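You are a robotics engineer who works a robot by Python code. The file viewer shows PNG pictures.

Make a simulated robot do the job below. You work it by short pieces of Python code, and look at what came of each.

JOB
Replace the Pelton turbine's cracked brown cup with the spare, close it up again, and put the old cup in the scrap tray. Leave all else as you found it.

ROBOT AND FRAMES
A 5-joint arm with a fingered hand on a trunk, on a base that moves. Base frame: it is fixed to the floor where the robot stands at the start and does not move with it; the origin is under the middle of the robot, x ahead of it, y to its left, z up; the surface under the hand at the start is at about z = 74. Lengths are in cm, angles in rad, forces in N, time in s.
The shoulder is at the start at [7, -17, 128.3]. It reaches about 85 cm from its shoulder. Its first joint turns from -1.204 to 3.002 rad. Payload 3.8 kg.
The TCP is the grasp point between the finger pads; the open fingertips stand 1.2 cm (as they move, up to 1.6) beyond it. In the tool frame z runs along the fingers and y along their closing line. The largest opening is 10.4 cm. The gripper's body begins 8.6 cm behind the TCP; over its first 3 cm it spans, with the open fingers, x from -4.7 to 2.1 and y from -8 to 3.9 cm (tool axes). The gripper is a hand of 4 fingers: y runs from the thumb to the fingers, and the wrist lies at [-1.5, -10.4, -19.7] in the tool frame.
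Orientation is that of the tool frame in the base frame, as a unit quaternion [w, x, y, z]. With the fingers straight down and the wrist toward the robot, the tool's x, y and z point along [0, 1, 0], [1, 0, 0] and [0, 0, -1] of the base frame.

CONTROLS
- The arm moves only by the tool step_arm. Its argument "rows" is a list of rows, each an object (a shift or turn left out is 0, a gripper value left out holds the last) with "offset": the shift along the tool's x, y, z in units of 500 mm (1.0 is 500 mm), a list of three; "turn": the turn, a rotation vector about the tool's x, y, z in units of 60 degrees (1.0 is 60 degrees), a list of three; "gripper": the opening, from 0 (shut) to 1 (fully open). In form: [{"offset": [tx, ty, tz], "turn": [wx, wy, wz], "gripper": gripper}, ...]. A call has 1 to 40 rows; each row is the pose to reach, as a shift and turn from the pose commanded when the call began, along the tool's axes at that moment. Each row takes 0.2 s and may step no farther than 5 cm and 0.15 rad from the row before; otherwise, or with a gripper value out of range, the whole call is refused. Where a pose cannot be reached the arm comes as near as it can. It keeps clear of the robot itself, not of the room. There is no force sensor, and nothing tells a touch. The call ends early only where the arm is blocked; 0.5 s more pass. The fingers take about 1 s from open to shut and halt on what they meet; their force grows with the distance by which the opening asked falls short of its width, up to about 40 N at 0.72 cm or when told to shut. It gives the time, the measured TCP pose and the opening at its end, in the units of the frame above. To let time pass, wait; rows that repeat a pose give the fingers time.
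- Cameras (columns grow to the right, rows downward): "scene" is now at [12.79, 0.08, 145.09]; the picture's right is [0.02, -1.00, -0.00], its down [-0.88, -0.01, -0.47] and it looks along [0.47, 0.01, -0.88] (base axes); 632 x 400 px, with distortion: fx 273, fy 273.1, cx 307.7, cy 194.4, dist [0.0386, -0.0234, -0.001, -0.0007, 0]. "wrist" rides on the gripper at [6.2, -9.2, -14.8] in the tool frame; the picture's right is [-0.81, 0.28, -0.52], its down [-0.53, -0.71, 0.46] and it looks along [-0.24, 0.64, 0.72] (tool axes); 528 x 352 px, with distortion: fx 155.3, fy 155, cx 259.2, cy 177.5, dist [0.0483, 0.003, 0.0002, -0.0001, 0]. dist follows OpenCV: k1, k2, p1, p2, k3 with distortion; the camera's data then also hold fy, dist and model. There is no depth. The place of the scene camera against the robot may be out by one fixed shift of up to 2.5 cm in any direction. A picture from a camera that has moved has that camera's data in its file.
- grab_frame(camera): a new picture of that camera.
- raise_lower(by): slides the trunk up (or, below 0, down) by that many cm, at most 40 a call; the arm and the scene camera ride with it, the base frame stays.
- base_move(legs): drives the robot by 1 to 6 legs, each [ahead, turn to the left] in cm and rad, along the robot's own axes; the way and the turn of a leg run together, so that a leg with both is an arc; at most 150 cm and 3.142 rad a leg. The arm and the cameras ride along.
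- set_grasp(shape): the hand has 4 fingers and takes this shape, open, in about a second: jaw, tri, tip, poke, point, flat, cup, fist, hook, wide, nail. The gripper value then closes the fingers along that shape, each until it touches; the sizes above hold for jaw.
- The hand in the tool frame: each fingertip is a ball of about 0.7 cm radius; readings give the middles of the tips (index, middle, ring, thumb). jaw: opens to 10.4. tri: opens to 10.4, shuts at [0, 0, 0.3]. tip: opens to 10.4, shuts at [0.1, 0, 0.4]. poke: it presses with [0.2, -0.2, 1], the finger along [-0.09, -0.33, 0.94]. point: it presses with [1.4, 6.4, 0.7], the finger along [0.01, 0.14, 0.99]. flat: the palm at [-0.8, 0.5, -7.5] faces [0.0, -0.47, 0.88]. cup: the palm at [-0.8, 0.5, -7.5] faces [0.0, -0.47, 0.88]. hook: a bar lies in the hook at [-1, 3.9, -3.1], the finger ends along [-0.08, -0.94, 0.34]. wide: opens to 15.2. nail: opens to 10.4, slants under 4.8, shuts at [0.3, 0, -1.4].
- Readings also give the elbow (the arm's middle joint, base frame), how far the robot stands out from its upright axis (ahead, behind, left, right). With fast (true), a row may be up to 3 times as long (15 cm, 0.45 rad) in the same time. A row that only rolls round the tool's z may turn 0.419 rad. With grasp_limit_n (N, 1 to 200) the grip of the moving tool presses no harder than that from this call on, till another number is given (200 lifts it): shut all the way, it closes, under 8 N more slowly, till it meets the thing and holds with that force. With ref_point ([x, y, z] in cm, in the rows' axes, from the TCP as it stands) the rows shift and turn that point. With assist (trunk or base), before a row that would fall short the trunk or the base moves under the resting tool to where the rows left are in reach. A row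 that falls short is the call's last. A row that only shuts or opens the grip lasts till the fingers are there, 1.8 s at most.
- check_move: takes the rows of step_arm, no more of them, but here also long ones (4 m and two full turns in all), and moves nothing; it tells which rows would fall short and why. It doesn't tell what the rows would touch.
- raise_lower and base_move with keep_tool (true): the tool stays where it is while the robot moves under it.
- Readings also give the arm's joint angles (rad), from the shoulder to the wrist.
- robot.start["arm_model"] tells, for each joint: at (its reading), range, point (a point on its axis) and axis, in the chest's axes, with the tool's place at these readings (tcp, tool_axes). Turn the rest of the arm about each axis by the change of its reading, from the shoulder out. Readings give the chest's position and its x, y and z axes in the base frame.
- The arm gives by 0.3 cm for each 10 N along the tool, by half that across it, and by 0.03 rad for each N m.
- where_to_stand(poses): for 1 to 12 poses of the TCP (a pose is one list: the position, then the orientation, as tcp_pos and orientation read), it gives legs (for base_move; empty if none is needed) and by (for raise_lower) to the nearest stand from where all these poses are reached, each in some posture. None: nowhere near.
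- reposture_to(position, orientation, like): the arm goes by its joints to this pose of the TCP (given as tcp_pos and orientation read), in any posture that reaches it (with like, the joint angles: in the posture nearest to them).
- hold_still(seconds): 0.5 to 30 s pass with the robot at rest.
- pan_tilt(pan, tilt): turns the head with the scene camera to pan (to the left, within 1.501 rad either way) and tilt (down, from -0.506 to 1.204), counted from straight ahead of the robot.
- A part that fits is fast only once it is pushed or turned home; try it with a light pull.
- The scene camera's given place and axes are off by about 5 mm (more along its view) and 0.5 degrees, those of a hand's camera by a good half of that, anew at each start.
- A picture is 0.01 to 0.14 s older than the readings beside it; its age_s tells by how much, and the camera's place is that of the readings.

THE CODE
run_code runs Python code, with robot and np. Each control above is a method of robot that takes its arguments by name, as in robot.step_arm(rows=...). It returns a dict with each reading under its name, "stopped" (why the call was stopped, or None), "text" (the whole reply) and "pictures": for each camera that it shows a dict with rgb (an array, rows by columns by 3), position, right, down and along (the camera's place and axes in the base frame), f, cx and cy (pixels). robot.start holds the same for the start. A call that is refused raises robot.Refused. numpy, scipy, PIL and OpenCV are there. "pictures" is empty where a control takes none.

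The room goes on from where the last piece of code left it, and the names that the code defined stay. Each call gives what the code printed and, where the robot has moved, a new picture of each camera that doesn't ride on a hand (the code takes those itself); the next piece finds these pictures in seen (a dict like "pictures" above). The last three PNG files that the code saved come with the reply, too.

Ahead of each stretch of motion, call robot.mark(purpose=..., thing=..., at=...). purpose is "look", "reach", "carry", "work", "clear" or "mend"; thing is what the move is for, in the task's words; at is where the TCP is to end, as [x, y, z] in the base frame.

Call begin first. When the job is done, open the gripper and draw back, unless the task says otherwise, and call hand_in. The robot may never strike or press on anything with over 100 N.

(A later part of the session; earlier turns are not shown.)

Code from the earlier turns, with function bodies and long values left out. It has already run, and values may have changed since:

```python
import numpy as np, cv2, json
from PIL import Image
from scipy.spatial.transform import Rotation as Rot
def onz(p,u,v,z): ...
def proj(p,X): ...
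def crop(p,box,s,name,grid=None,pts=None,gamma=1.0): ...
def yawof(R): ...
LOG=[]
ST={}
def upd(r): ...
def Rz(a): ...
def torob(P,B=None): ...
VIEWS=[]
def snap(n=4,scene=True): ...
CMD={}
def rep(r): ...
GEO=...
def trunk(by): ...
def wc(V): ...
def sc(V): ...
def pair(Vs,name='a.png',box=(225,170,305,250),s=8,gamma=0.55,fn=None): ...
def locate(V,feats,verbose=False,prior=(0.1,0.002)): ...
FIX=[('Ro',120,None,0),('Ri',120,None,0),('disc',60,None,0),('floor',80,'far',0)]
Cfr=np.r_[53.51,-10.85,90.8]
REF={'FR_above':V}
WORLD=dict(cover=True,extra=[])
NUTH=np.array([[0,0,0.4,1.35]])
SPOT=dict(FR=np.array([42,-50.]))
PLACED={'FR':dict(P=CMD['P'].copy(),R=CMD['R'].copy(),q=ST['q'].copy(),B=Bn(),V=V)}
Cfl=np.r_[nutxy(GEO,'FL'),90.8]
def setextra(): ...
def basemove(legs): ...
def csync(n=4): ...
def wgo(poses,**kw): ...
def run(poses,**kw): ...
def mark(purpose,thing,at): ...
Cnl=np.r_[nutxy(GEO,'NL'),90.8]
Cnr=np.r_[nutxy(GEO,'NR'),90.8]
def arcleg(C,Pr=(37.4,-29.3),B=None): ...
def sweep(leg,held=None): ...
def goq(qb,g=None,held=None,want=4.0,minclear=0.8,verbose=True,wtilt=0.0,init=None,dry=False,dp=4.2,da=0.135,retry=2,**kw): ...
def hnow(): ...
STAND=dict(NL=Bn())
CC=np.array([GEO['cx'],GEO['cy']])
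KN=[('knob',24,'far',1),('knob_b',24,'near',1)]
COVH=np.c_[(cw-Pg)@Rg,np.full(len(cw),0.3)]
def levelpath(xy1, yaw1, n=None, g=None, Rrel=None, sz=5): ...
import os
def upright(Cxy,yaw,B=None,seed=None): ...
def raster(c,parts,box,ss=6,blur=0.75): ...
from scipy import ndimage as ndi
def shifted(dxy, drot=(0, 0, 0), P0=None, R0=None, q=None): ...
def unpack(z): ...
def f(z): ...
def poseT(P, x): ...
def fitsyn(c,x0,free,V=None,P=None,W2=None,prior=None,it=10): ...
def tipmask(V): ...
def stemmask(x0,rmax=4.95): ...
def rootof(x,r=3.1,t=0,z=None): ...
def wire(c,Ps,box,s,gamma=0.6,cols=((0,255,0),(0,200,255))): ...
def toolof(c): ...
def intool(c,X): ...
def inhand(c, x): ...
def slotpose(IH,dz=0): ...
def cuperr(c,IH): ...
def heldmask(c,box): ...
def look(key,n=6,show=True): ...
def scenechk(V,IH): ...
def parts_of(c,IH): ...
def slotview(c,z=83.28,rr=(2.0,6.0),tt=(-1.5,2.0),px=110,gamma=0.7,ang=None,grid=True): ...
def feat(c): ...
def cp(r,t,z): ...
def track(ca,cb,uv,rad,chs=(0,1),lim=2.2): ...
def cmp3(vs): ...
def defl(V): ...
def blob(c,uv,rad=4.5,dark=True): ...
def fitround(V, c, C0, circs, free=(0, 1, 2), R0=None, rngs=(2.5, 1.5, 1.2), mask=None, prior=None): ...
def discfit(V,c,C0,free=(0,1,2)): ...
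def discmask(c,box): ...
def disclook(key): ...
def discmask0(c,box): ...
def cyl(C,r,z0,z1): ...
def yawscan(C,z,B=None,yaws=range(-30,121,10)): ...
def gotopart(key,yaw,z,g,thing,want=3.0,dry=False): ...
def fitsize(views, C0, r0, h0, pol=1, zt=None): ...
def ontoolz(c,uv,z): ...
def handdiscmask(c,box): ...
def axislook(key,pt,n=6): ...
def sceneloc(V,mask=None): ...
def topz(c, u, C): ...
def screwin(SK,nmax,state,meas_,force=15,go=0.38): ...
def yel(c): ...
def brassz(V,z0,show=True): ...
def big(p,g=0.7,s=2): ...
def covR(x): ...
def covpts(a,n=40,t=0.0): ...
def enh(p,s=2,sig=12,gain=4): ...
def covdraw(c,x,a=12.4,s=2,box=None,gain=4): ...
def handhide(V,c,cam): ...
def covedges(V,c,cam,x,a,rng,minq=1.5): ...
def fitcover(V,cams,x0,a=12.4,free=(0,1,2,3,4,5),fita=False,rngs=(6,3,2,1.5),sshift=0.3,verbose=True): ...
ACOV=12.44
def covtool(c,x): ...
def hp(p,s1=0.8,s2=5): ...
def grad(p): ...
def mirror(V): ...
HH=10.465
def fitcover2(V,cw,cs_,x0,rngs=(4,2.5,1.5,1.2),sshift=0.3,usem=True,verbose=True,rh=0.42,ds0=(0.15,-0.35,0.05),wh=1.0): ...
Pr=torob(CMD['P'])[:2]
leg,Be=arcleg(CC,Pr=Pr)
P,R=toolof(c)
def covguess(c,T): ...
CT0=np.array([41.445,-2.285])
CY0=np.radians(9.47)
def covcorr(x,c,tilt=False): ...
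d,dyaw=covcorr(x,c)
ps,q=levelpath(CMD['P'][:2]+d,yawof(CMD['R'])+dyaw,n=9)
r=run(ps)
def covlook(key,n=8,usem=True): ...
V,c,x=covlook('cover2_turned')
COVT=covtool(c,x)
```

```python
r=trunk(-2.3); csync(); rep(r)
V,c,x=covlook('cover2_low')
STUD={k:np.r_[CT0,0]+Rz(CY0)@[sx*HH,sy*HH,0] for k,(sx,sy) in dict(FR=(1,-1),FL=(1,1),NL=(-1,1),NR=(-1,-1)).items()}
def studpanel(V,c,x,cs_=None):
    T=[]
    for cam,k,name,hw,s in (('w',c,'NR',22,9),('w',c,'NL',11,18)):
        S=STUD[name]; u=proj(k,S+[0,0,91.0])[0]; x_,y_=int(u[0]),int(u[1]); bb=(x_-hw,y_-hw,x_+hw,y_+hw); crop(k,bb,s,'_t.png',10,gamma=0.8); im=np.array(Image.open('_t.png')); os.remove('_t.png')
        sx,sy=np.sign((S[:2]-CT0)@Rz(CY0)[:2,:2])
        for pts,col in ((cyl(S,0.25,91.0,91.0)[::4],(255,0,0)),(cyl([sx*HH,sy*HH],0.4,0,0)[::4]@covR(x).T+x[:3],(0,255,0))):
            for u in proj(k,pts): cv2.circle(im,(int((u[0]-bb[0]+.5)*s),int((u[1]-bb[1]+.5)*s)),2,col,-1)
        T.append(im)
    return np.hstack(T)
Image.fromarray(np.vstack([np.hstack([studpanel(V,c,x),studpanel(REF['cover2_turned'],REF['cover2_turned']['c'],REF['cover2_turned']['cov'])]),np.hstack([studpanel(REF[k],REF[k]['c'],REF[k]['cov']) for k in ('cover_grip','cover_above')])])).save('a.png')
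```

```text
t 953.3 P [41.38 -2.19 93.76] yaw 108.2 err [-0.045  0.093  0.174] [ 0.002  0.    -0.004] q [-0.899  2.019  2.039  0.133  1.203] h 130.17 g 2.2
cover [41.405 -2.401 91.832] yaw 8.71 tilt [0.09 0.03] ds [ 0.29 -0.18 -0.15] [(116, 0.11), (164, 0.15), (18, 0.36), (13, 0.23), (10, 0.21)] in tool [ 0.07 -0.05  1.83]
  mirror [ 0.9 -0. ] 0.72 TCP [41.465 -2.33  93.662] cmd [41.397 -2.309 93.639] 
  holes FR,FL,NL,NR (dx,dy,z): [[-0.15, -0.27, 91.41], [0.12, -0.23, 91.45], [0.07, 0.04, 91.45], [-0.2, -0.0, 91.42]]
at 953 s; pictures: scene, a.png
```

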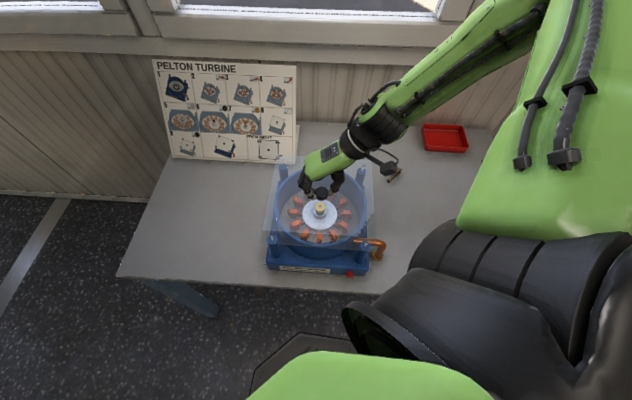

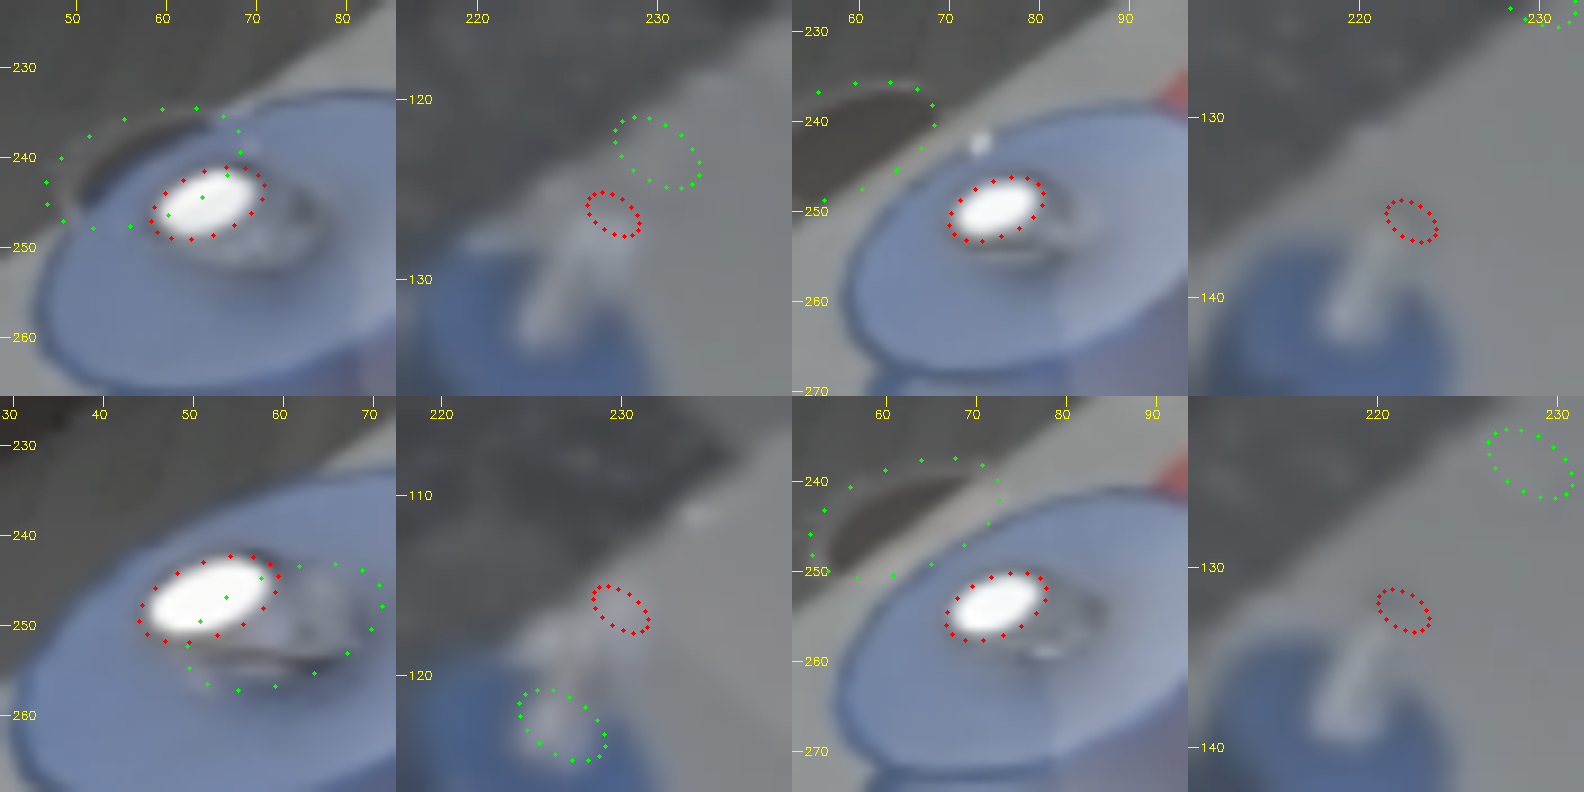

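```python
d,dyaw=covcorr(x,c); P1,R1,_=shifted(d,(0,0,dyaw)); print(d,np.degrees(dyaw),P1-CMD['P'])
r=run([(0.5*(P1+CMD['P']),Rot.from_rotvec([0,0,dyaw/2]).as_matrix()@CMD['R']),(P1,R1)]); rep(r)
V,c,x=covlook('cover2_low2'); COVT=covtool(c,x)
Image.fromarray(studpanel(V,c,x)).save('a.png')
```

```text
[0.039 0.117] 0.7558326223603633 [0.039 0.117 0.172]
t 954.0 P [41.48 -2.26 93.82] yaw 109.2 err [ 0.044 -0.067  0.009] [-0.002  0.004  0.001] q [-0.897  2.026  2.033  0.15   1.197] h 130.18 g 2.2
cover [41.497 -2.327 91.963] yaw 10.21 tilt [0.09 0.37] ds [ 0.27 -0.22 -0.09] [(117, 0.09), (169, 0.17), (24, 0.66), (13, 0.37), (10, 0.13)] in tool [ 0.02 -0.06  1.83]
  mirror [-0.3 -0.1] 0.66 TCP [41.51  -2.269 93.797] cmd [41.436 -2.193 93.811] 
  holes FR,FL,NL,NR (dx,dy,z): [[0.16, 0.11, 91.47], [-0.11, 0.07, 91.53], [-0.06, -0.2, 91.66], [0.21, -0.15, 91.6]]
at 954 s; pictures: scene, a.png
```

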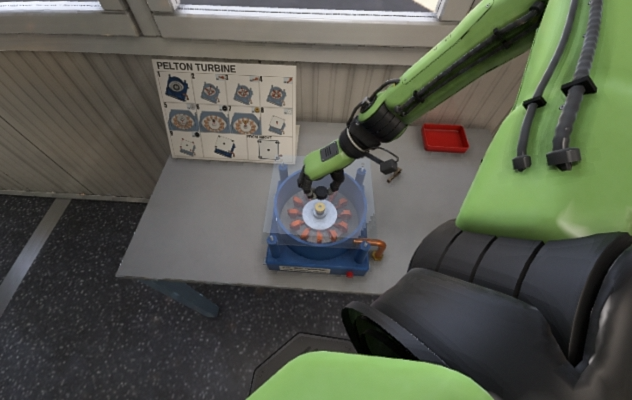

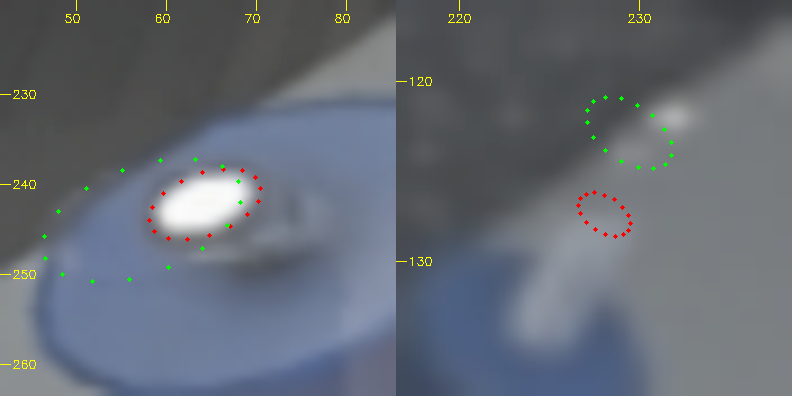

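```python
upd(robot.hold_still(seconds=0.5))
V,c,x=covlook('cover2_low3'); COVT=covtool(c,x); print(np.degrees(yawof(toolof(c)[1])),np.degrees(yawof(CMD['R'])))
for k in ('cover2_over','cover2_turned','cover2_low','cover2_low2','cover2_low3'): print(k,np.degrees(yawof(toolof(REF[k]['c'])[1])-REF[k]['cov'][3]).round(2))
Image.fromarray(studpanel(V,c,x)).save('a.png')
```

```text
cover [41.489 -2.319 91.969] yaw 10.17 tilt [0.14 0.29] ds [ 0.25 -0.22 -0.07] [(117, 0.1), (171, 0.18), (23, 0.53), (13, 0.35), (10, 0.16)] in tool [ 0.03 -0.05  1.83]
  mirror [0.1 0. ] 0.66 TCP [41.514 -2.263 93.803] cmd [41.436 -2.193 93.811] 
  holes FR,FL,NL,NR (dx,dy,z): [[0.15, 0.11, 91.49], [-0.11, 0.07, 91.56], [-0.06, -0.18, 91.65], [0.19, -0.14, 91.58]]
109.1553696646824 109.17788773792425
cover2_over 98.97
cover2_turned 99.3
cover2_low 99.52
cover2_low2 98.94
cover2_low3 98.99
at 955 s; pictures: scene, a.png
```

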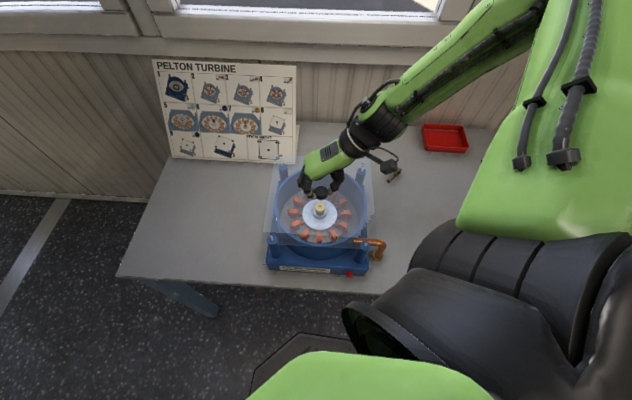

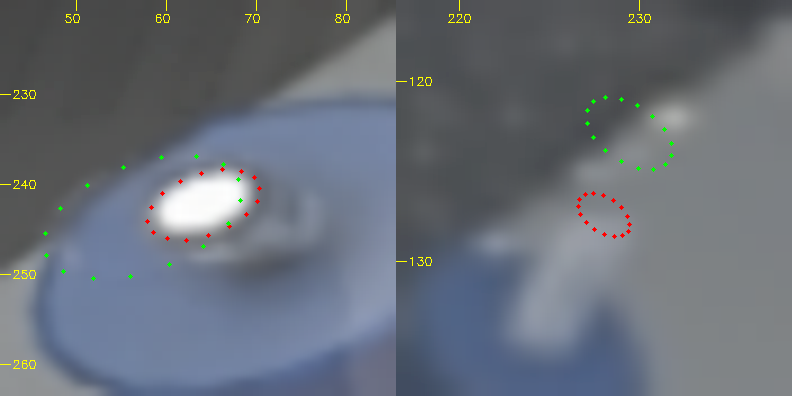

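```python
def gentle(d,dyaw,n=4):
    P1,R1,_=shifted(d,(0,0,dyaw)); P0,R0=CMD['P'].copy(),CMD['R'].copy(); s=np.linspace(0,1,n+1)[1:]; s=3*s**2-2*s**3
    r=run([(P0+(P1-P0)*k,Rot.from_rotvec([0,0,dyaw*k]).as_matrix()@R0) for k in s]); rep(r); return r
d,dyaw=covcorr(x,c); print(d,np.degrees(dyaw)); gentle(d,dyaw*0.95)
V,c,x=covlook('cover2_low4'); COVT=covtool(c,x); print(np.degrees(yawof(toolof(c)[1])-x[3]))
Image.fromarray(studpanel(V,c,x)).save('a.png')
```

```text
[-0.043  0.034] -0.698528184382834
t 955.4 P [41.42 -2.27 93.79] yaw 108.6 err [ 0.028 -0.111 -0.02 ] [ 0.003 -0.003  0.002] q [-0.895  2.023  2.042  0.131  1.196] h 130.18 g 2.2
cover [41.426 -2.267 91.959] yaw 9.84 tilt [ 0.32 -0.21] ds [ 0.25 -0.2  -0.11] [(113, 0.12), (165, 0.17), (23, 0.77), (13, 0.34), (10, 0.16)] in tool [ 0.03 -0.05  1.83]
  mirror [ 0.2 -0. ] 0.7 TCP [41.433 -2.217 93.791] cmd [41.392 -2.159 93.81 ] 
  holes FR,FL,NL,NR (dx,dy,z): [[0.04, 0.1, 91.56], [-0.1, 0.08, 91.66], [-0.07, -0.06, 91.56], [0.06, -0.03, 91.46]]
98.91969321063279
at 955 s; pictures: scene, a.png
```

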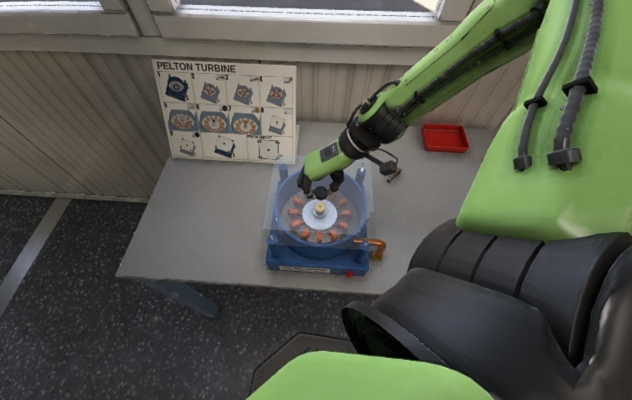

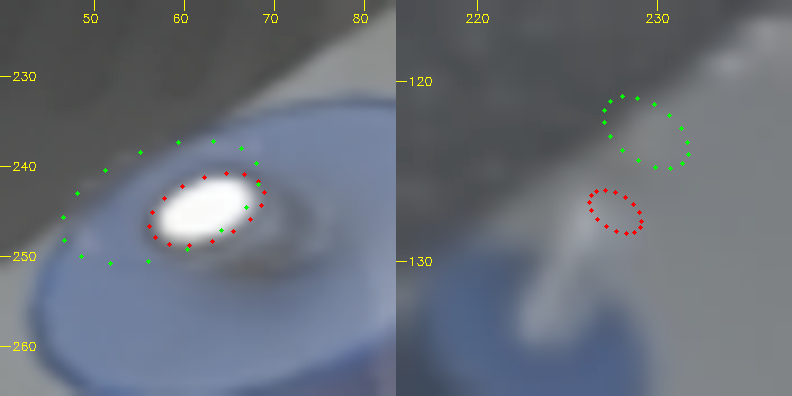

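```python
r=trunk(-0.98); csync(); rep(r)
V,c,x=covlook('cover2_in'); print(np.degrees(yawof(toolof(c)[1])-x[3]))
Image.fromarray(studpanel(V,c,x)).save('a.png')
```

```text
t 956.2 P [41.54 -2.34 92.92] yaw 108.6 err [ 0.148 -0.181  0.09 ] [ 0.003 -0.005  0.002] q [-0.895  2.021  2.042  0.129  1.194] h 129.34 g 2.2
cover [41.474 -2.286 91.014] yaw 9.69 tilt [ 0.27 -0.29] ds [ 0.25 -0.2  -0.08] [(115, 0.09), (161, 0.15), (22, 1.03), (13, 0.26), (10, 0.38)] in tool [ 0.04 -0.04  1.83]
  mirror [ 0.5 -0.1] 0.68 TCP [41.49  -2.242 92.848] cmd [41.371 -2.198 92.8  ] 
  holes FR,FL,NL,NR (dx,dy,z): [[0.06, 0.05, 90.64], [-0.02, 0.03, 90.71], [-0.0, -0.05, 90.59], [0.08, -0.03, 90.51]]
98.89908640699001
at 956 s; pictures: scene, a.png
```

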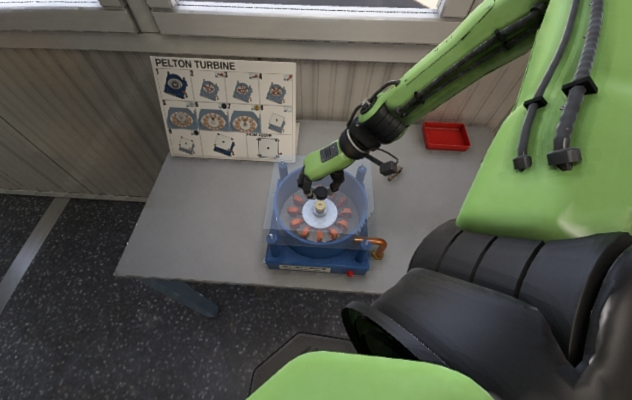

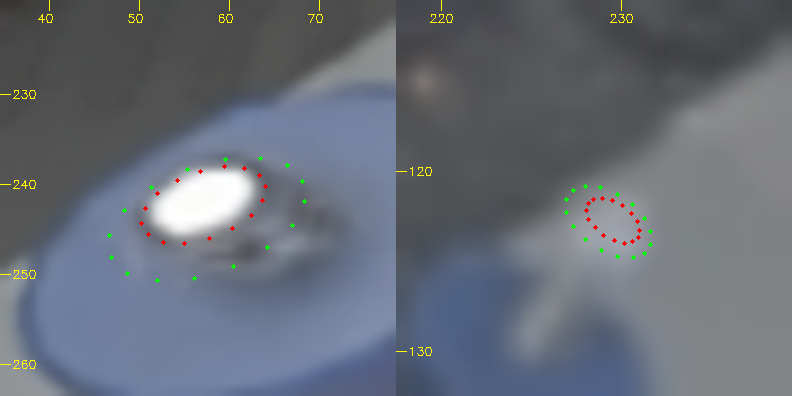

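```python
r=trunk(-1.45); csync(); rep(r)
V,c,x=covlook('cover2_seat')
if abs(x[2]-89.66)<0.12 and np.abs(np.degrees(x[4:])).max()<0.5:
    mark('clear','clear cover',CMD['P']+[0,0,3.5])
    r=wgo([(CMD['P'],CMD['R'],0.46)]); rep(r)
    V,c,x=covlook('cover2_free')
Image.fromarray(studpanel(V,c,x)).save('a.png')
print(STAND,SPOT)
```

```text
t 957.0 P [41.42 -2.12 91.57] yaw 108.6 err [0.049 0.078 0.22 ] [ 0.004 -0.005  0.002] q [-0.894  2.026  2.042  0.131  1.199] h 127.75 g 2.23
cover [41.415 -2.198 89.675] yaw 9.79 tilt [ 0.09 -0.18] ds [ 0.25 -0.14 -0.14] [(115, 0.1), (159, 0.12), (28, 0.8), (14, 0.09), (10, 0.26)] in tool [ 0.03 -0.01  1.83]
  mirror [-0.8  0.2] 0.69 TCP [41.432 -2.182 91.504] cmd [41.359 -2.192 91.363] 
  holes FR,FL,NL,NR (dx,dy,z): [[0.02, 0.16, 89.3], [-0.1, 0.14, 89.32], [-0.08, 0.02, 89.25], [0.04, 0.04, 89.23]]
t 958.5 P [41.4  -2.15 91.39] yaw 108.6 err [0.041 0.042 0.027] [ 0.003 -0.003  0.002] q [-0.894  2.025  2.044  0.129  1.197] h 127.60 g 4.82
cover [41.445 -2.171 89.655] yaw 9.56 tilt [-0.11 -0.04] ds [ 0.29 -0.12 -0.11] [(112, 0.09), (154, 0.09), (32, 0.89), (14, 0.16), (10, 0.12)] in tool [-0.01 -0.    1.66]
  mirror [-2.2  0.8] 0.69 TCP [41.422 -2.176 91.32 ] cmd [41.359 -2.192 91.363] 
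  holes FR,FL,NL,NR (dx,dy,z): [[0.01, 0.13, 89.28], [-0.02, 0.13, 89.24], [-0.01, 0.09, 89.23], [0.02, 0.1, 89.27]]
{'NL': array([-10.669, -19.075,   1.233, 131.95 ]), 'NR': array([-13.612, -24.138,   0.87 , 131.95 ]), 'C': array([ -4.866, -13.621,   0.898, 132.65 ]), 'cover': array([  1.002,  -1.637,   1.349, 132.65 ])} {'FR': array([ 42., -50.]), 'FL': array([ 47. , -43.5]), 'NL': array([ 37.5, -36. ]), 'NR': array([ 38.5, -43.5]), 'brass': array([ 45., -31.]), 'spacer': array([ 51.5, -35.5]), 'disc': array([ 55., -26.])}
at 958 s; pictures: scene, a.png
```

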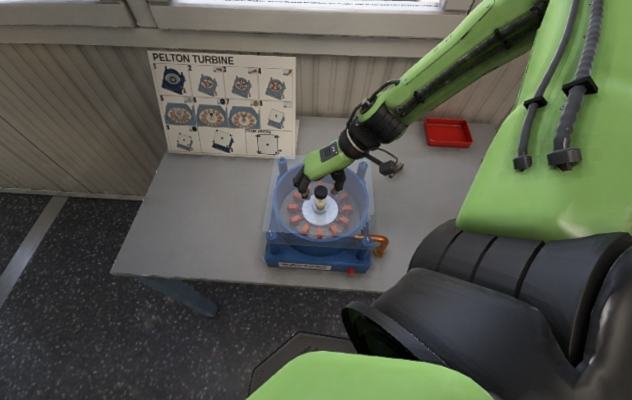

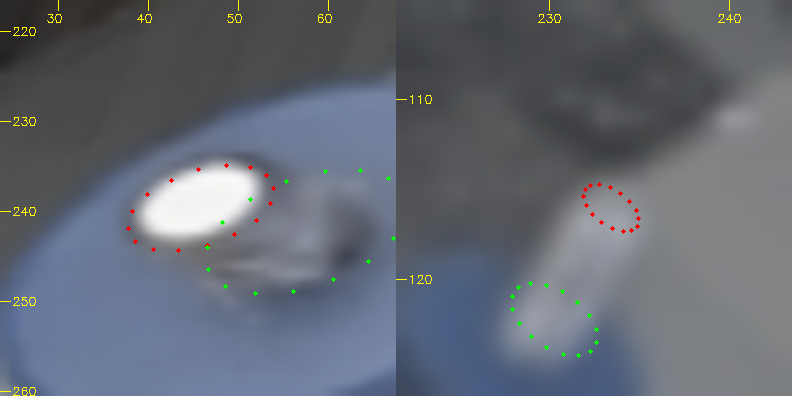

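```python
WORLD['cover']=True
r=trunk(131.9-hnow()); csync(); rep(r)
leg,Be=arcleg(STUD['NR'],Pr=(37.35,-29.3)); print(leg,Be,'sweep',sweep(leg)); print(Cnr,Cnl,Cfl,Cfr,STUD)
for k in ('NR','NL'): print(k); yawscan(PLACED[k]['C'],75.45,B=Be,yaws=range(30,101,10))
```

```text
t 959.6 P [41.34 -2.27 95.48] yaw 108.6 err [-0.019 -0.078 -0.133] [ 0.003 -0.003  0.002] q [-0.895  2.023  2.044  0.127  1.196] h 131.88 g 4.82
[-13.800016079539533, -0.014995914652479361] [-13.633 -23.993   0.87  131.85 ] sweep 2.2665819467800845
[ 32.847 -14.336  90.8  ] [29.39   6.307 90.8  ] [50.034  9.764 90.8  ] [ 53.51 -10.85  90.8 ] {'FR': array([ 53.489, -10.886,   0.   ]), 'FL': array([50.046,  9.759,  0.   ]), 'NL': array([29.401,  6.316,  0.   ]), 'NR': array([ 32.844, -14.329,   0.   ])}
NR
  yaw 30 [[-0.78, 0.88, 1.33, -0.03, 1.14, 135.86]]
  yaw 40 [[-0.86, 0.98, 1.36, 0.09, 1.11, 133.58]]
  yaw 50 [[-0.93, 1.06, 1.36, 0.21, 1.06, 131.7]]
  yaw 60 [[-0.98, 1.14, 1.36, 0.33, 1.0, 130.0]]
  yaw 70 [[-1.03, 1.22, 1.34, 0.45, 0.93, 128.38]]
  yaw 80 [[-1.08, 1.3, 1.32, 0.57, 0.85, 126.85]]
NL
  yaw 30 [[-0.79, 0.9, 1.62, -0.31, 1.16, 133.06]]
  yaw 40 [[-0.87, 1.01, 1.64, -0.19, 1.15, 131.07]]
  yaw 50 [[-0.93, 1.11, 1.63, -0.06, 1.11, 129.71]]
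  yaw 60 [[-0.97, 1.2, 1.61, 0.07, 1.05, 128.5]]
  yaw 70 [[-1.02, 1.28, 1.59, 0.2, 0.99, 127.35]]
  yaw 80 [[-1.06, 1.36, 1.56, 0.33, 0.92, 126.21]]
  yaw 90 [[-1.1, 1.44, 1.53, 0.44, 0.84, 125.12]]
at 960 s; pictures: scene
```

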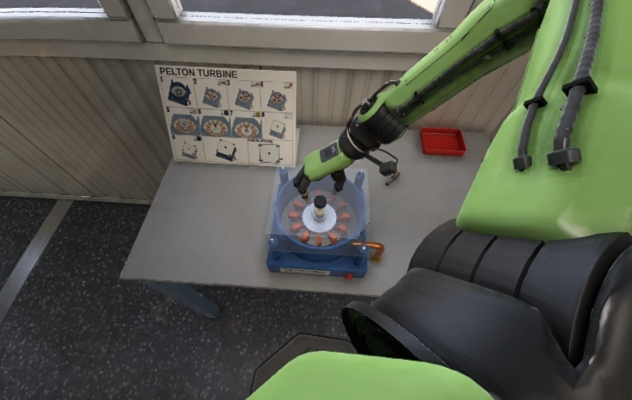

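```python
mark('reach','near right thumb nut',PLACED['NR']['C'])
r=basemove([leg]); rep(r)
V=snap(6); REF['NR_stand']=V; c=locate(V,FIX+KN,True); print(toolof(c)[0])
u,w=blob(c,proj(c,STUD['NR']+[0,0,91.0])[0],3.2,dark=False); print(u,w,onz(c,*u,91.0)-STUD['NR'])
r,x=gotopart('NR',62,75.42,0.42,'near right thumb nut')
NUT=[(0,GEO['rn'],48,'far',1),(-GEO['hn'],GEO['rn'],48,'near',1)]
V=snap(5); REF['NR2_above']=V; c=wc(V)
xn,n,e=fitround(V,c,PLACED['NR']['C']+[0,0,0.1],NUT,(0,1),rngs=(4,2.5,1.5,1.2)); print(xn,n,e,'in tool',intool(c,xn[:3]),toolof(c)[0])
crop(c,(225,180,285,240),14,'a.png',10,pts=proj(c,np.vstack([cyl(xn,GEO['rn'],xn[2]-GEO['hn'],xn[2])])),gamma=0.55)
pair([REF['NR_stand']],'b.png',box=(225,185,285,245),s=12,gamma=0.7,fn=lambda V:cyl(STUD['NR'],0.25,91,91)[::4])
```

```text
base [-13.83  -24.12    0.869 131.88 ] 49.81074608513941
t 961.3 P [ 32.69 -13.58  95.72] yaw 107.8 err None None q [-0.895  2.028  2.042  0.133  1.203] h 131.88 g 4.82
n 43 mad 0.09 dv [ 0.079 -0.009  0.006  0.     0.     0.001] TCP [ 32.782 -13.593  95.726]
[ 32.747 -13.588  95.733]
[235.564 224.783] 10.446808510638299 [-0.217 -0.517 91.   ]
grasp [ 38.8   -43.499  75.42 ] [ -0.992   1.16    1.356   0.354   0.986 129.629] hover 2.2610662301358673
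0 [ 33.1 -13.6  95.7] tilt 1 yaw 107 [-0.89  2.02  2.02  0.16  1.2 ] clear 3.1 (2)
4 [ 38.8 -18.3  94. ] tilt 9 yaw 100 [-0.9   1.81  1.74  0.47  1.18] clear 3.2 (1)
8 [ 41.3 -27.7  88.7] tilt 10 yaw 88 [-0.98  1.61  1.52  0.59  1.14] clear 3.0 (1)
12 [ 40.9 -37.7  82.8] tilt 5 yaw 75 [-1.03  1.39  1.39  0.53  1.07] clear 6.3 (2)
16 [ 38.8 -43.5  77.6] tilt 0 yaw 62 [-0.99  1.16  1.36  0.35  0.99] clear 1.4 (2)
t 965.1 P [ 38.79 -43.52  77.5 ] yaw 62.3 err [-0.01  -0.021 -0.141] [-0.     0.     0.006] q [-0.993  1.157  1.353  0.358  0.979] h 131.84 g 4.42
[ 38.671 -43.511  75.65    0.      0.   ] 38 0.21 in tool [0.163 0.044 1.895] [ 38.792 -43.628  77.545]
at 965 s; pictures: scene, a.png, b.png
```

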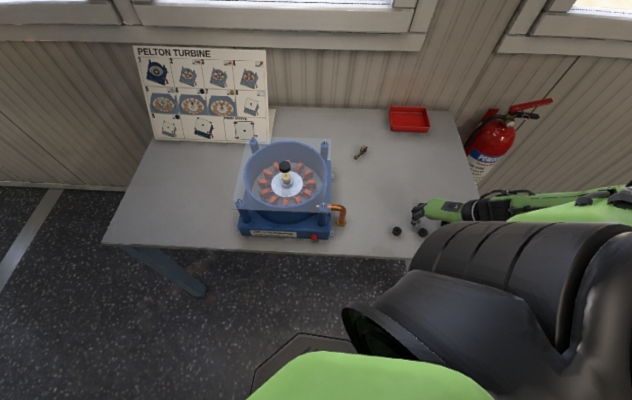

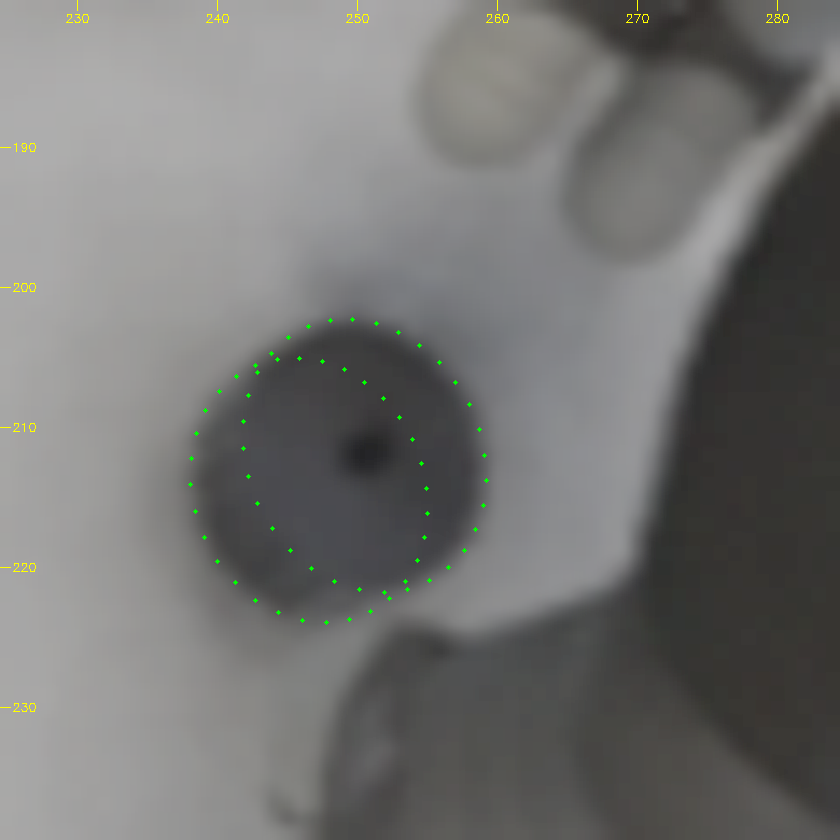

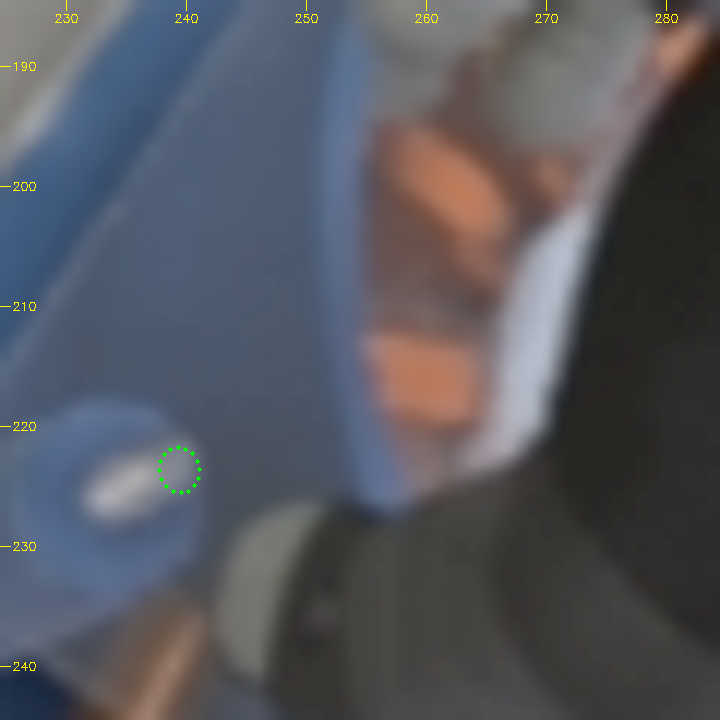

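```python
def picknut(key,zt=75.45):
    V=VIEWS[-1]; c=wc(V); xn,n,e=fitround(V,c,np.r_[PLACED[key]['C'][:2],75.68],NUT,(0,1),rngs=(4,2.5,1.5,1.2)); t=intool(c,xn[:3]); P,R=toolof(c)
    if np.hypot(t[0],t[1]-0.05)>0.22:
        d=(R@[t[0],t[1]-0.05,0])[:2]; P1,R1,_=shifted(0.85*d); print('nudge',d); r=run([(P1,R1)]); rep(r)
    r=trunk(zt-CMD['P'][2]); csync(); rep(r)
    V=snap(4,scene=False); c=wc(V); xn,n,e=fitround(V,c,xn[:3],NUT,(0,1)); print('down: in tool',intool(c,xn[:3]).round(2),toolof(c)[0],ST['P'])
    r=wgo([(CMD['P'],CMD['R'],0.0)],grasp_limit_n=15); rep(r); LOG[-1]['loaded']=True; print(ST['tips'][[0,1,3]].ravel())
    V2=snap(4,scene=False); c=wc(V2); u,w=blob(c,(260.5,206),3.2); print('grip',u,w,toolof(c)[0]); REF[key+'2_grip']=V2; REF[key+'2_down']=V
    PLACED[key]['on']=False; setextra(); return V,V2
Va,Vb=picknut('NR')
pair([Va,Vb,VIEWS[23]],'b.png',box=(235,180,285,230),s=10,gamma=0.5)
```

```text
t 966.1 P [ 38.76 -43.49  75.37] yaw 62.3 err [-0.04   0.009 -0.08 ] [-0.002 -0.008  0.006] q [-0.99   1.152  1.353  0.354  0.972] h 129.87 g 4.42
down: in tool [ 0.15  0.04 -0.25] [ 38.756 -43.524  75.428] [ 38.76 -43.49  75.37]
t 967.6 P [ 38.84 -43.55  75.43] yaw 62.1 err [ 0.021 -0.035  0.037] [-0.002 -0.005  0.003] q [-0.99   1.152  1.356  0.351  0.972] h 129.86 g 1.49
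[ 0.95  1.37  0.4  -0.87  1.49  0.39 -0.11 -1.74  0.33]
grip [260.576 206.781] 11.472222222222221 [ 38.777 -43.384  75.461]
at 968 s; pictures: scene, b.png
```

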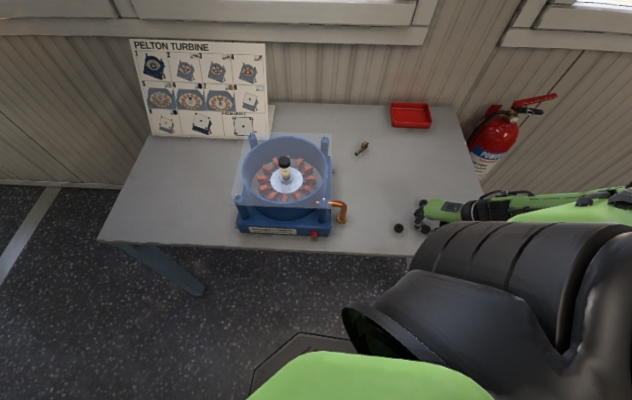

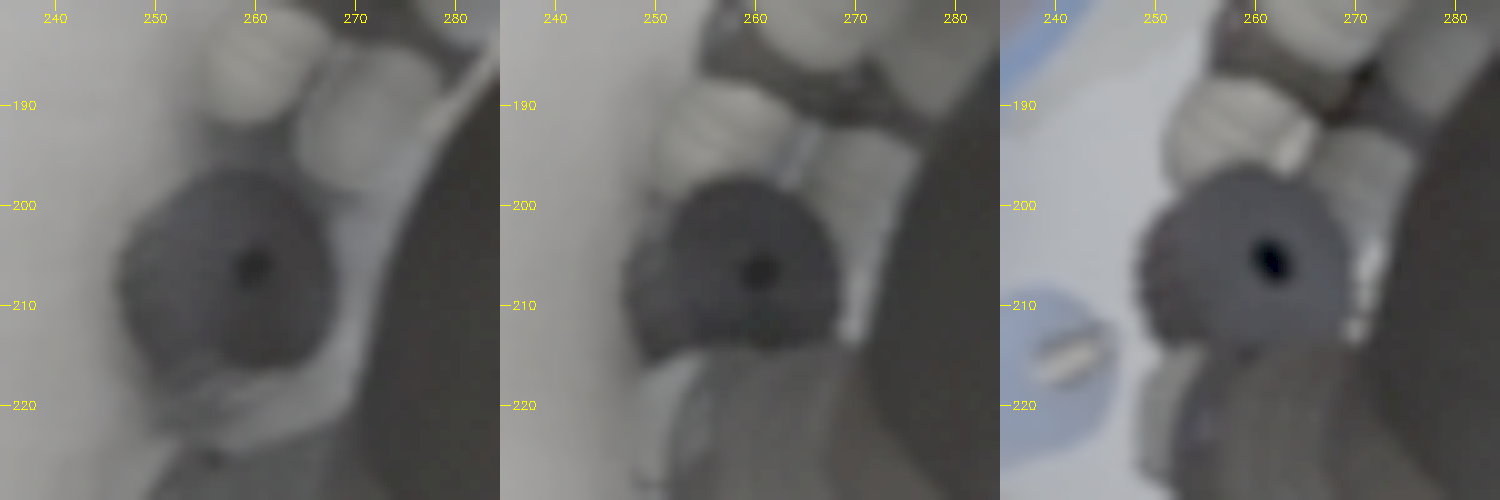

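```python
def tostud(key,thing,lift=2.2):
    mark('carry',thing,STUD[key]+[0,0,91.4])
    r=trunk(lift); csync(); rep(r)
    q,hz=upright(STUD[key][:2]+[-0.03,-0.03],40); print(q,hz,'TCP z over stud',hnow()-hz)
    return goq(q,held=NUTH,dp=3.5,want=3.0,wtilt=2,verbose=False)
r=tostud('NR','near right thumb nut')
V=snap(8); REF['NR2_hover']=V; c=locate(V,FIX+KN,True); P,R=toolof(c); print(P)
crop(c,(228,188,280,232),18,'a.png',10,pts=proj(c,np.vstack([cyl(STUD['NR'],0.25,91,91)[::4],cyl(STUD['NR'],1.0,89.29,89.29)[::2]])),gamma=0.6)
k=sc(V); us=proj(k,STUD['NR']+[0,0,92])[0]; x_,y_=int(us[0]),int(us[1]); crop(k,(x_-20,y_-16,x_+20,y_+20),22,'b.png',10,pts=proj(k,np.vstack([cyl(STUD['NR'],0.25,91,91)[::8],cyl(STUD['NR'],1.0,89.29,89.29)[::4],[P+R@[0.05,0.05,-0.25]]])),gamma=0.6)
```

```text
t 968.6 P [ 38.63 -43.61  77.63] yaw 62.1 err [-0.189 -0.095  0.037] [ 0.001 -0.004  0.003] q [-0.991  1.154  1.354  0.354  0.976] h 132.03 g 1.27
[-0.9    1.906  2.134 -0.141  1.346] 37.6845513331283 TCP z over stud 94.33044866687169
t 974.1 P [ 32.74 -14.27  94.26] yaw 89.8 err [-0.074  0.119 -0.005] [-0.002 -0.002 -0.001] q [-0.899  1.911  2.14  -0.148  1.351] h 131.85 g 1.35
n 53 mad 0.12 dv [ 0.072  0.012  0.014 -0.     0.     0.001] TCP [ 32.824 -14.26   94.278]
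[ 32.877 -14.236  94.206]
at 974 s; pictures: scene, a.png, b.png
```

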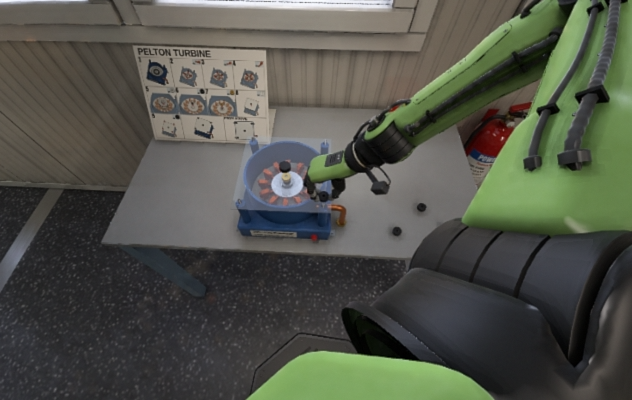

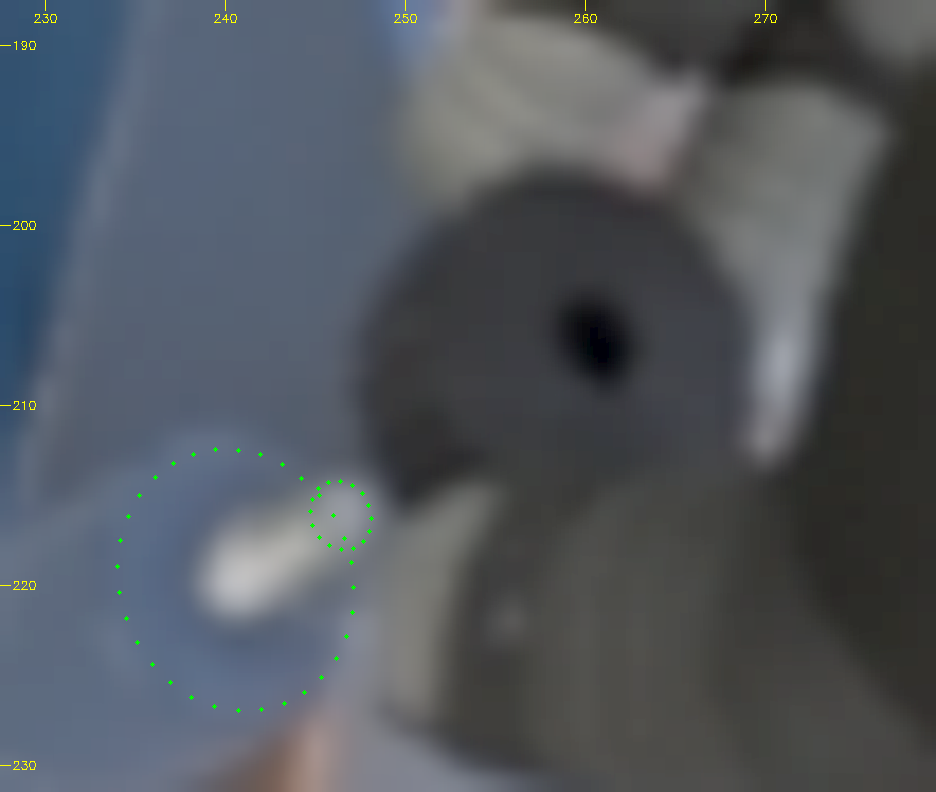

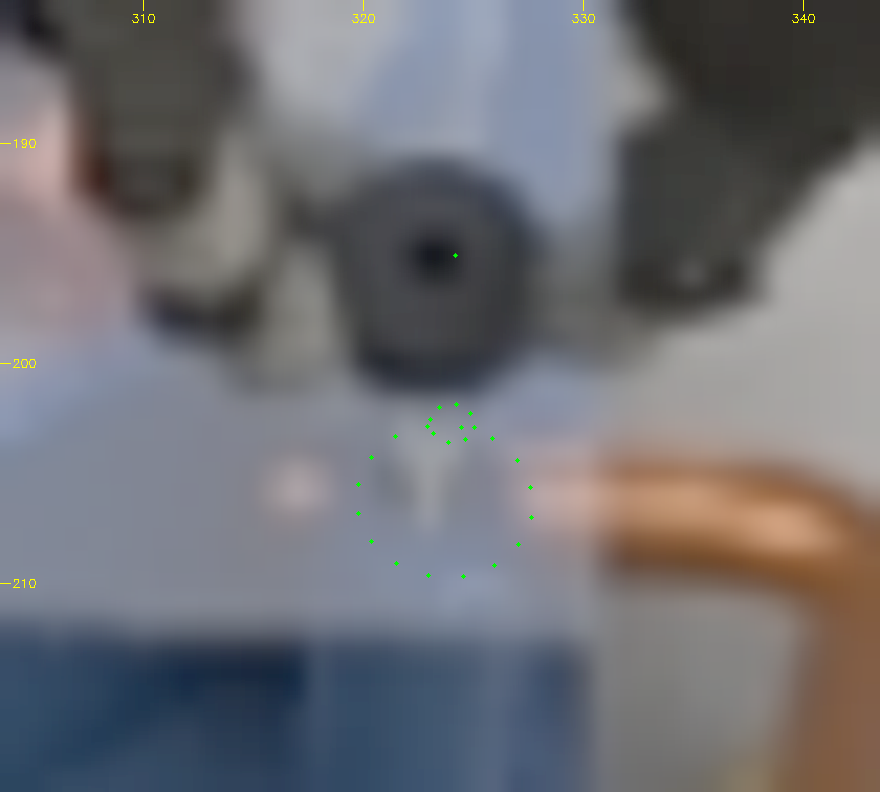

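```python
def studfit(c,S,cam,verbose=False,sig=None):
    # shift of the stud in the picture (px), by a small rendering: side and top face over a smooth background
    Xs=cyl(S,0.25,89.45,90.97); Xt=cyl(S,0.22,91.0,91.0); uv=proj(c,Xs); b=(int(uv[:,0].min())-4,int(uv[:,1].min())-4,int(uv[:,0].max())+6,int(uv[:,1].max())+6)
    a=c['rgb'][b[1]:b[3],b[0]:b[2]].astype(np.float32); xx,yy=np.meshgrid(np.linspace(-1,1,a.shape[1]),np.linspace(-1,1,a.shape[0])); sig=sig or (0.7 if cam=='w' else 0.75)
    W=ndi.binary_dilation(raster(c,[Xs],b,2,0)>0,iterations=2)
    if HELD is not None: W&=~ndi.binary_dilation(raster(c,[HELD],b,2,0)>0,iterations=1)
    if cam=='w':
        X_,Y_=np.meshgrid(np.arange(b[0],b[2]),np.arange(b[1],b[3])); W&=~((X_>247.5)&(Y_>214))
    best=[]
    for du in np.arange(-2,2.01,0.1):
        for dv in (np.arange(-2,2.01,0.1) if cam=='w' else [0]):
            if cam=='w' and (abs(round(du*10))%2 or abs(round(dv*10))%2): continue
            k=dict(c,cx=c['cx']+du,cy=c['cy']+dv); s=raster(k,[Xs],b,4,sig); t=raster(k,[Xt],b,4,sig); lo=raster(k,[cyl(S,0.25,89.45,89.9)],b,4,sig)
            A=np.array([v[W] for v in (s,t,lo,1+0*xx,xx,yy)]).T; r_=a[W]-A@np.linalg.lstsq(A,a[W],rcond=None)[0]; best.append(((r_**2).mean(),du,dv))
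    best=np.array(best); w=np.exp(-(best[:,0]-best[:,0].min())/(0.08*best[:,0].min())); d=(best[:,1:]*w[:,None]).sum(0)/w.sum()
    if verbose: print('  stud shift',cam,d.round(2),'rms',np.sqrt(best[:,0].min()).round(1))
    return d
def shiftcam(c,S,d):
    # move the camera so that the stud lands where it is seen
    X=S+[0,0,90.6]; u=proj(c,X)[0]+d; Y=onz(c,*u,90.6); k=dict(c); k['position']=c['position']+(X-Y); return k
def nutstereo(V,key):
    global HELD
    S=STUD[key]; c=locate(V,FIX+KN); P,R=toolof(c); HELD=P+cyl([0.05,0.05],1.24,-0.3,0.85)@R.T
    c=shiftcam(c,S,studfit(c,S,'w',True)); k=sc(V); k['position']=k['position']+Rz(V['B'][2]-0.9)@[0.2,-0.24,0]; k=shiftcam(k,S,studfit(k,S,'s',True)); P,R=toolof(c)
    u,w=blob(c,(260.6,206.5),3.4); us,ws=blob(k,proj(k,P+R@ontoolz(c,u,-0.25))[0],2.4)
    # the scene camera gives the sideways place only
    f=lambda z:proj(k,P+R@ontoolz(c,u,z))[0,0]-us[0]; z=-f(0)/(f(-0.3)-f(0))*-0.3; pt=ontoolz(c,u,z); V['c']=c; V['k']=k
    print('  hole',u.round(2),us.round(2),'in tool',pt.round(3),'scene row miss',(proj(k,P+R@pt)[0,1]-us[1]).round(2),'TCP',P); return c,k,pt
c,k,pt=nutstereo(V,'NR'); P,R=toolof(c); print((P+R@(pt+[0,0,1.5]))-STUD['NR'])
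```

```text
stud shift w [-0.53  0.38] rms 6.9
  stud shift s [-0.01  0.  ] rms 5.0
  hole [260.58 206.37] [323.33 195.32] in tool [ 0.194 -0.119 -0.571] scene row miss -0.03 TCP [ 32.927 -14.152  94.206]
[-0.11   0.058 93.276]
at 974 s; pictures: none, as the robot has not moved
```

```python
def nutlook(key,name,pt,off,n=6):
    V=snap(n); REF[key+'2_'+name]=V; c=locate(V,FIX+KN); P,R=toolof(c); X=P+R@(pt+[0,0,1.5])+np.r_[off,0]; e=X-STUD[key]
    u,w=blob(c,(260.6,206.5),3.4); k=sc(V); us,ws=blob(k,proj(k,P+R@pt)[0]-[0.9,0],2.4)
    print(name,'TCP',P,'cmd',CMD['P'],'read',ST['P'],'bottom-stud',e.round(3),'hole px',u.round(2),'scene',us.round(2),'g',ST['g']); return V,c,e
def nutpanel(Vs,key,name='a.png'):
    T=[];U=[]
    for V in Vs:
        c=V['c']; crop(c,(232,190,276,230),10,'_t.png',10,pts=proj(c,cyl(STUD[key],0.25,91,91)[::8]),gamma=0.55); T.append(np.array(Image.open('_t.png')))
        k=sc(V); us=proj(k,toolof(c)[0])[0]; x_,y_=int(us[0]),int(us[1]); crop(k,(x_-11,y_-8,x_+11,y_+14),20,'_t.png',10,gamma=0.6); U.append(np.array(Image.open('_t.png')))
    os.remove('_t.png'); Image.fromarray(np.vstack([np.hstack(T),np.hstack(U)])).save(name)
c=locate(V,FIX+KN); NPT=ontoolz(c,(260.58,206.37),-0.38); OFF=np.array([0.0,0.0]); P,R=toolof(c); X=P+R@(NPT+[0,0,1.5]); print(NPT,X-STUD['NR'])
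r=trunk(91.35-X[2]); csync(); rep(r)
V,c,e=nutlook('NR','low',NPT,OFF); Vs=[REF['NR2_hover'],V]
if np.linalg.norm(e[:2])>0.04:
    P1,R1,_=shifted(-e[:2]); r=run([(P1,R1)]); rep(r); V,c,e=nutlook('NR','low2',NPT,OFF); Vs.append(V)
nutpanel(Vs,'NR')
```

```text
[ 0.11   0.003 -0.38 ] [-0.076  0.096 93.086]
t 974.8 P [ 32.82 -14.26  92.34] yaw 89.7 err [ 0.006  0.129 -0.19 ] [-0.002 -0.002 -0.003] q [-0.901  1.909  2.136 -0.147  1.347] h 130.19 g 1.36
low TCP [ 32.919 -14.311  92.365] cmd [ 32.831 -14.328  92.494] read [ 32.82 -14.26  92.34] bottom-stud [-0.034  0.021 91.245] hole px [260.3 206.2] scene [323.64 195.48] g 1.36
t 975.1 P [ 32.85 -14.28  92.46] yaw 89.8 err [-0.015  0.069 -0.012] [-0.002 -0.002 -0.001] q [-0.901  1.908  2.136 -0.147  1.347] h 130.25 g 1.36
low2 TCP [ 32.837 -14.364  92.5  ] cmd [ 32.865 -14.349  92.472] read [ 32.85 -14.28  92.46] bottom-stud [-0.115 -0.031 91.38 ] hole px [260.31 206.21] scene [323.66 195.43] g 1.36
at 975 s; pictures: scene, a.png
```

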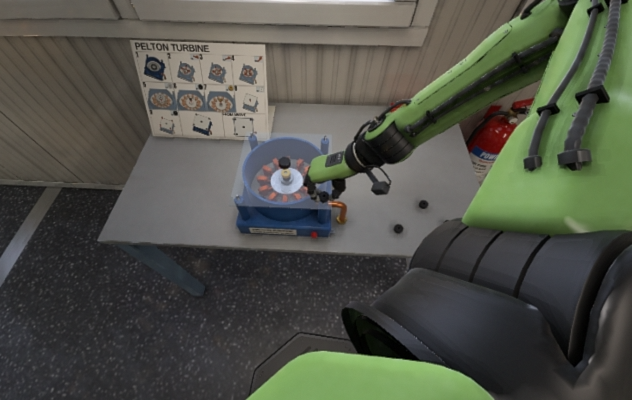

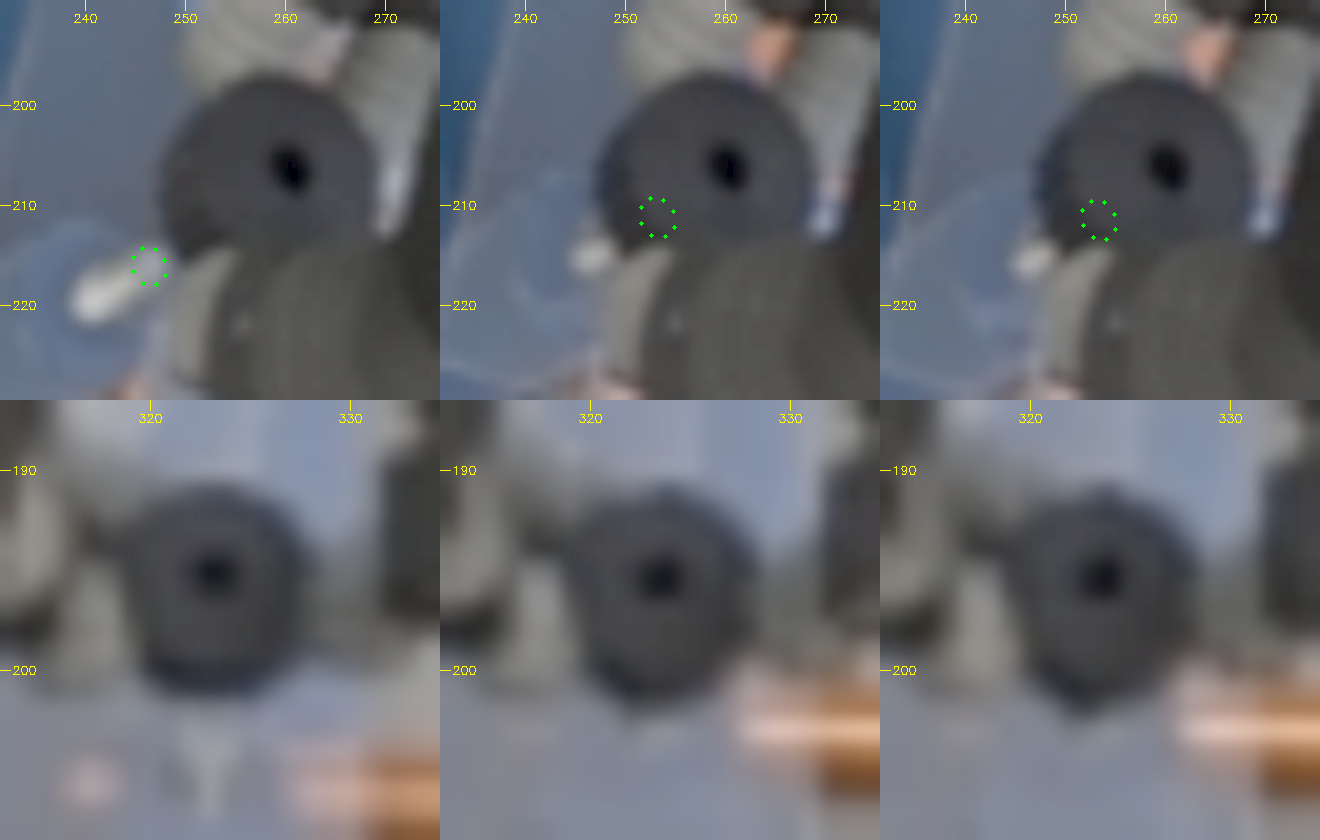

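```python
c=V['c']; Image.fromarray(covdraw(c,REF['cover2_free']['cov'],ACOV,s=2,gain=1.5)).save('a.png'); Image.fromarray(big(V['w'],0.7)).save('b.png'); Image.fromarray(big(REF['NR2_hover']['w'],0.7)).save('c.png')
```

```text
at 975 s; pictures: a.png, b.png, c.png
```

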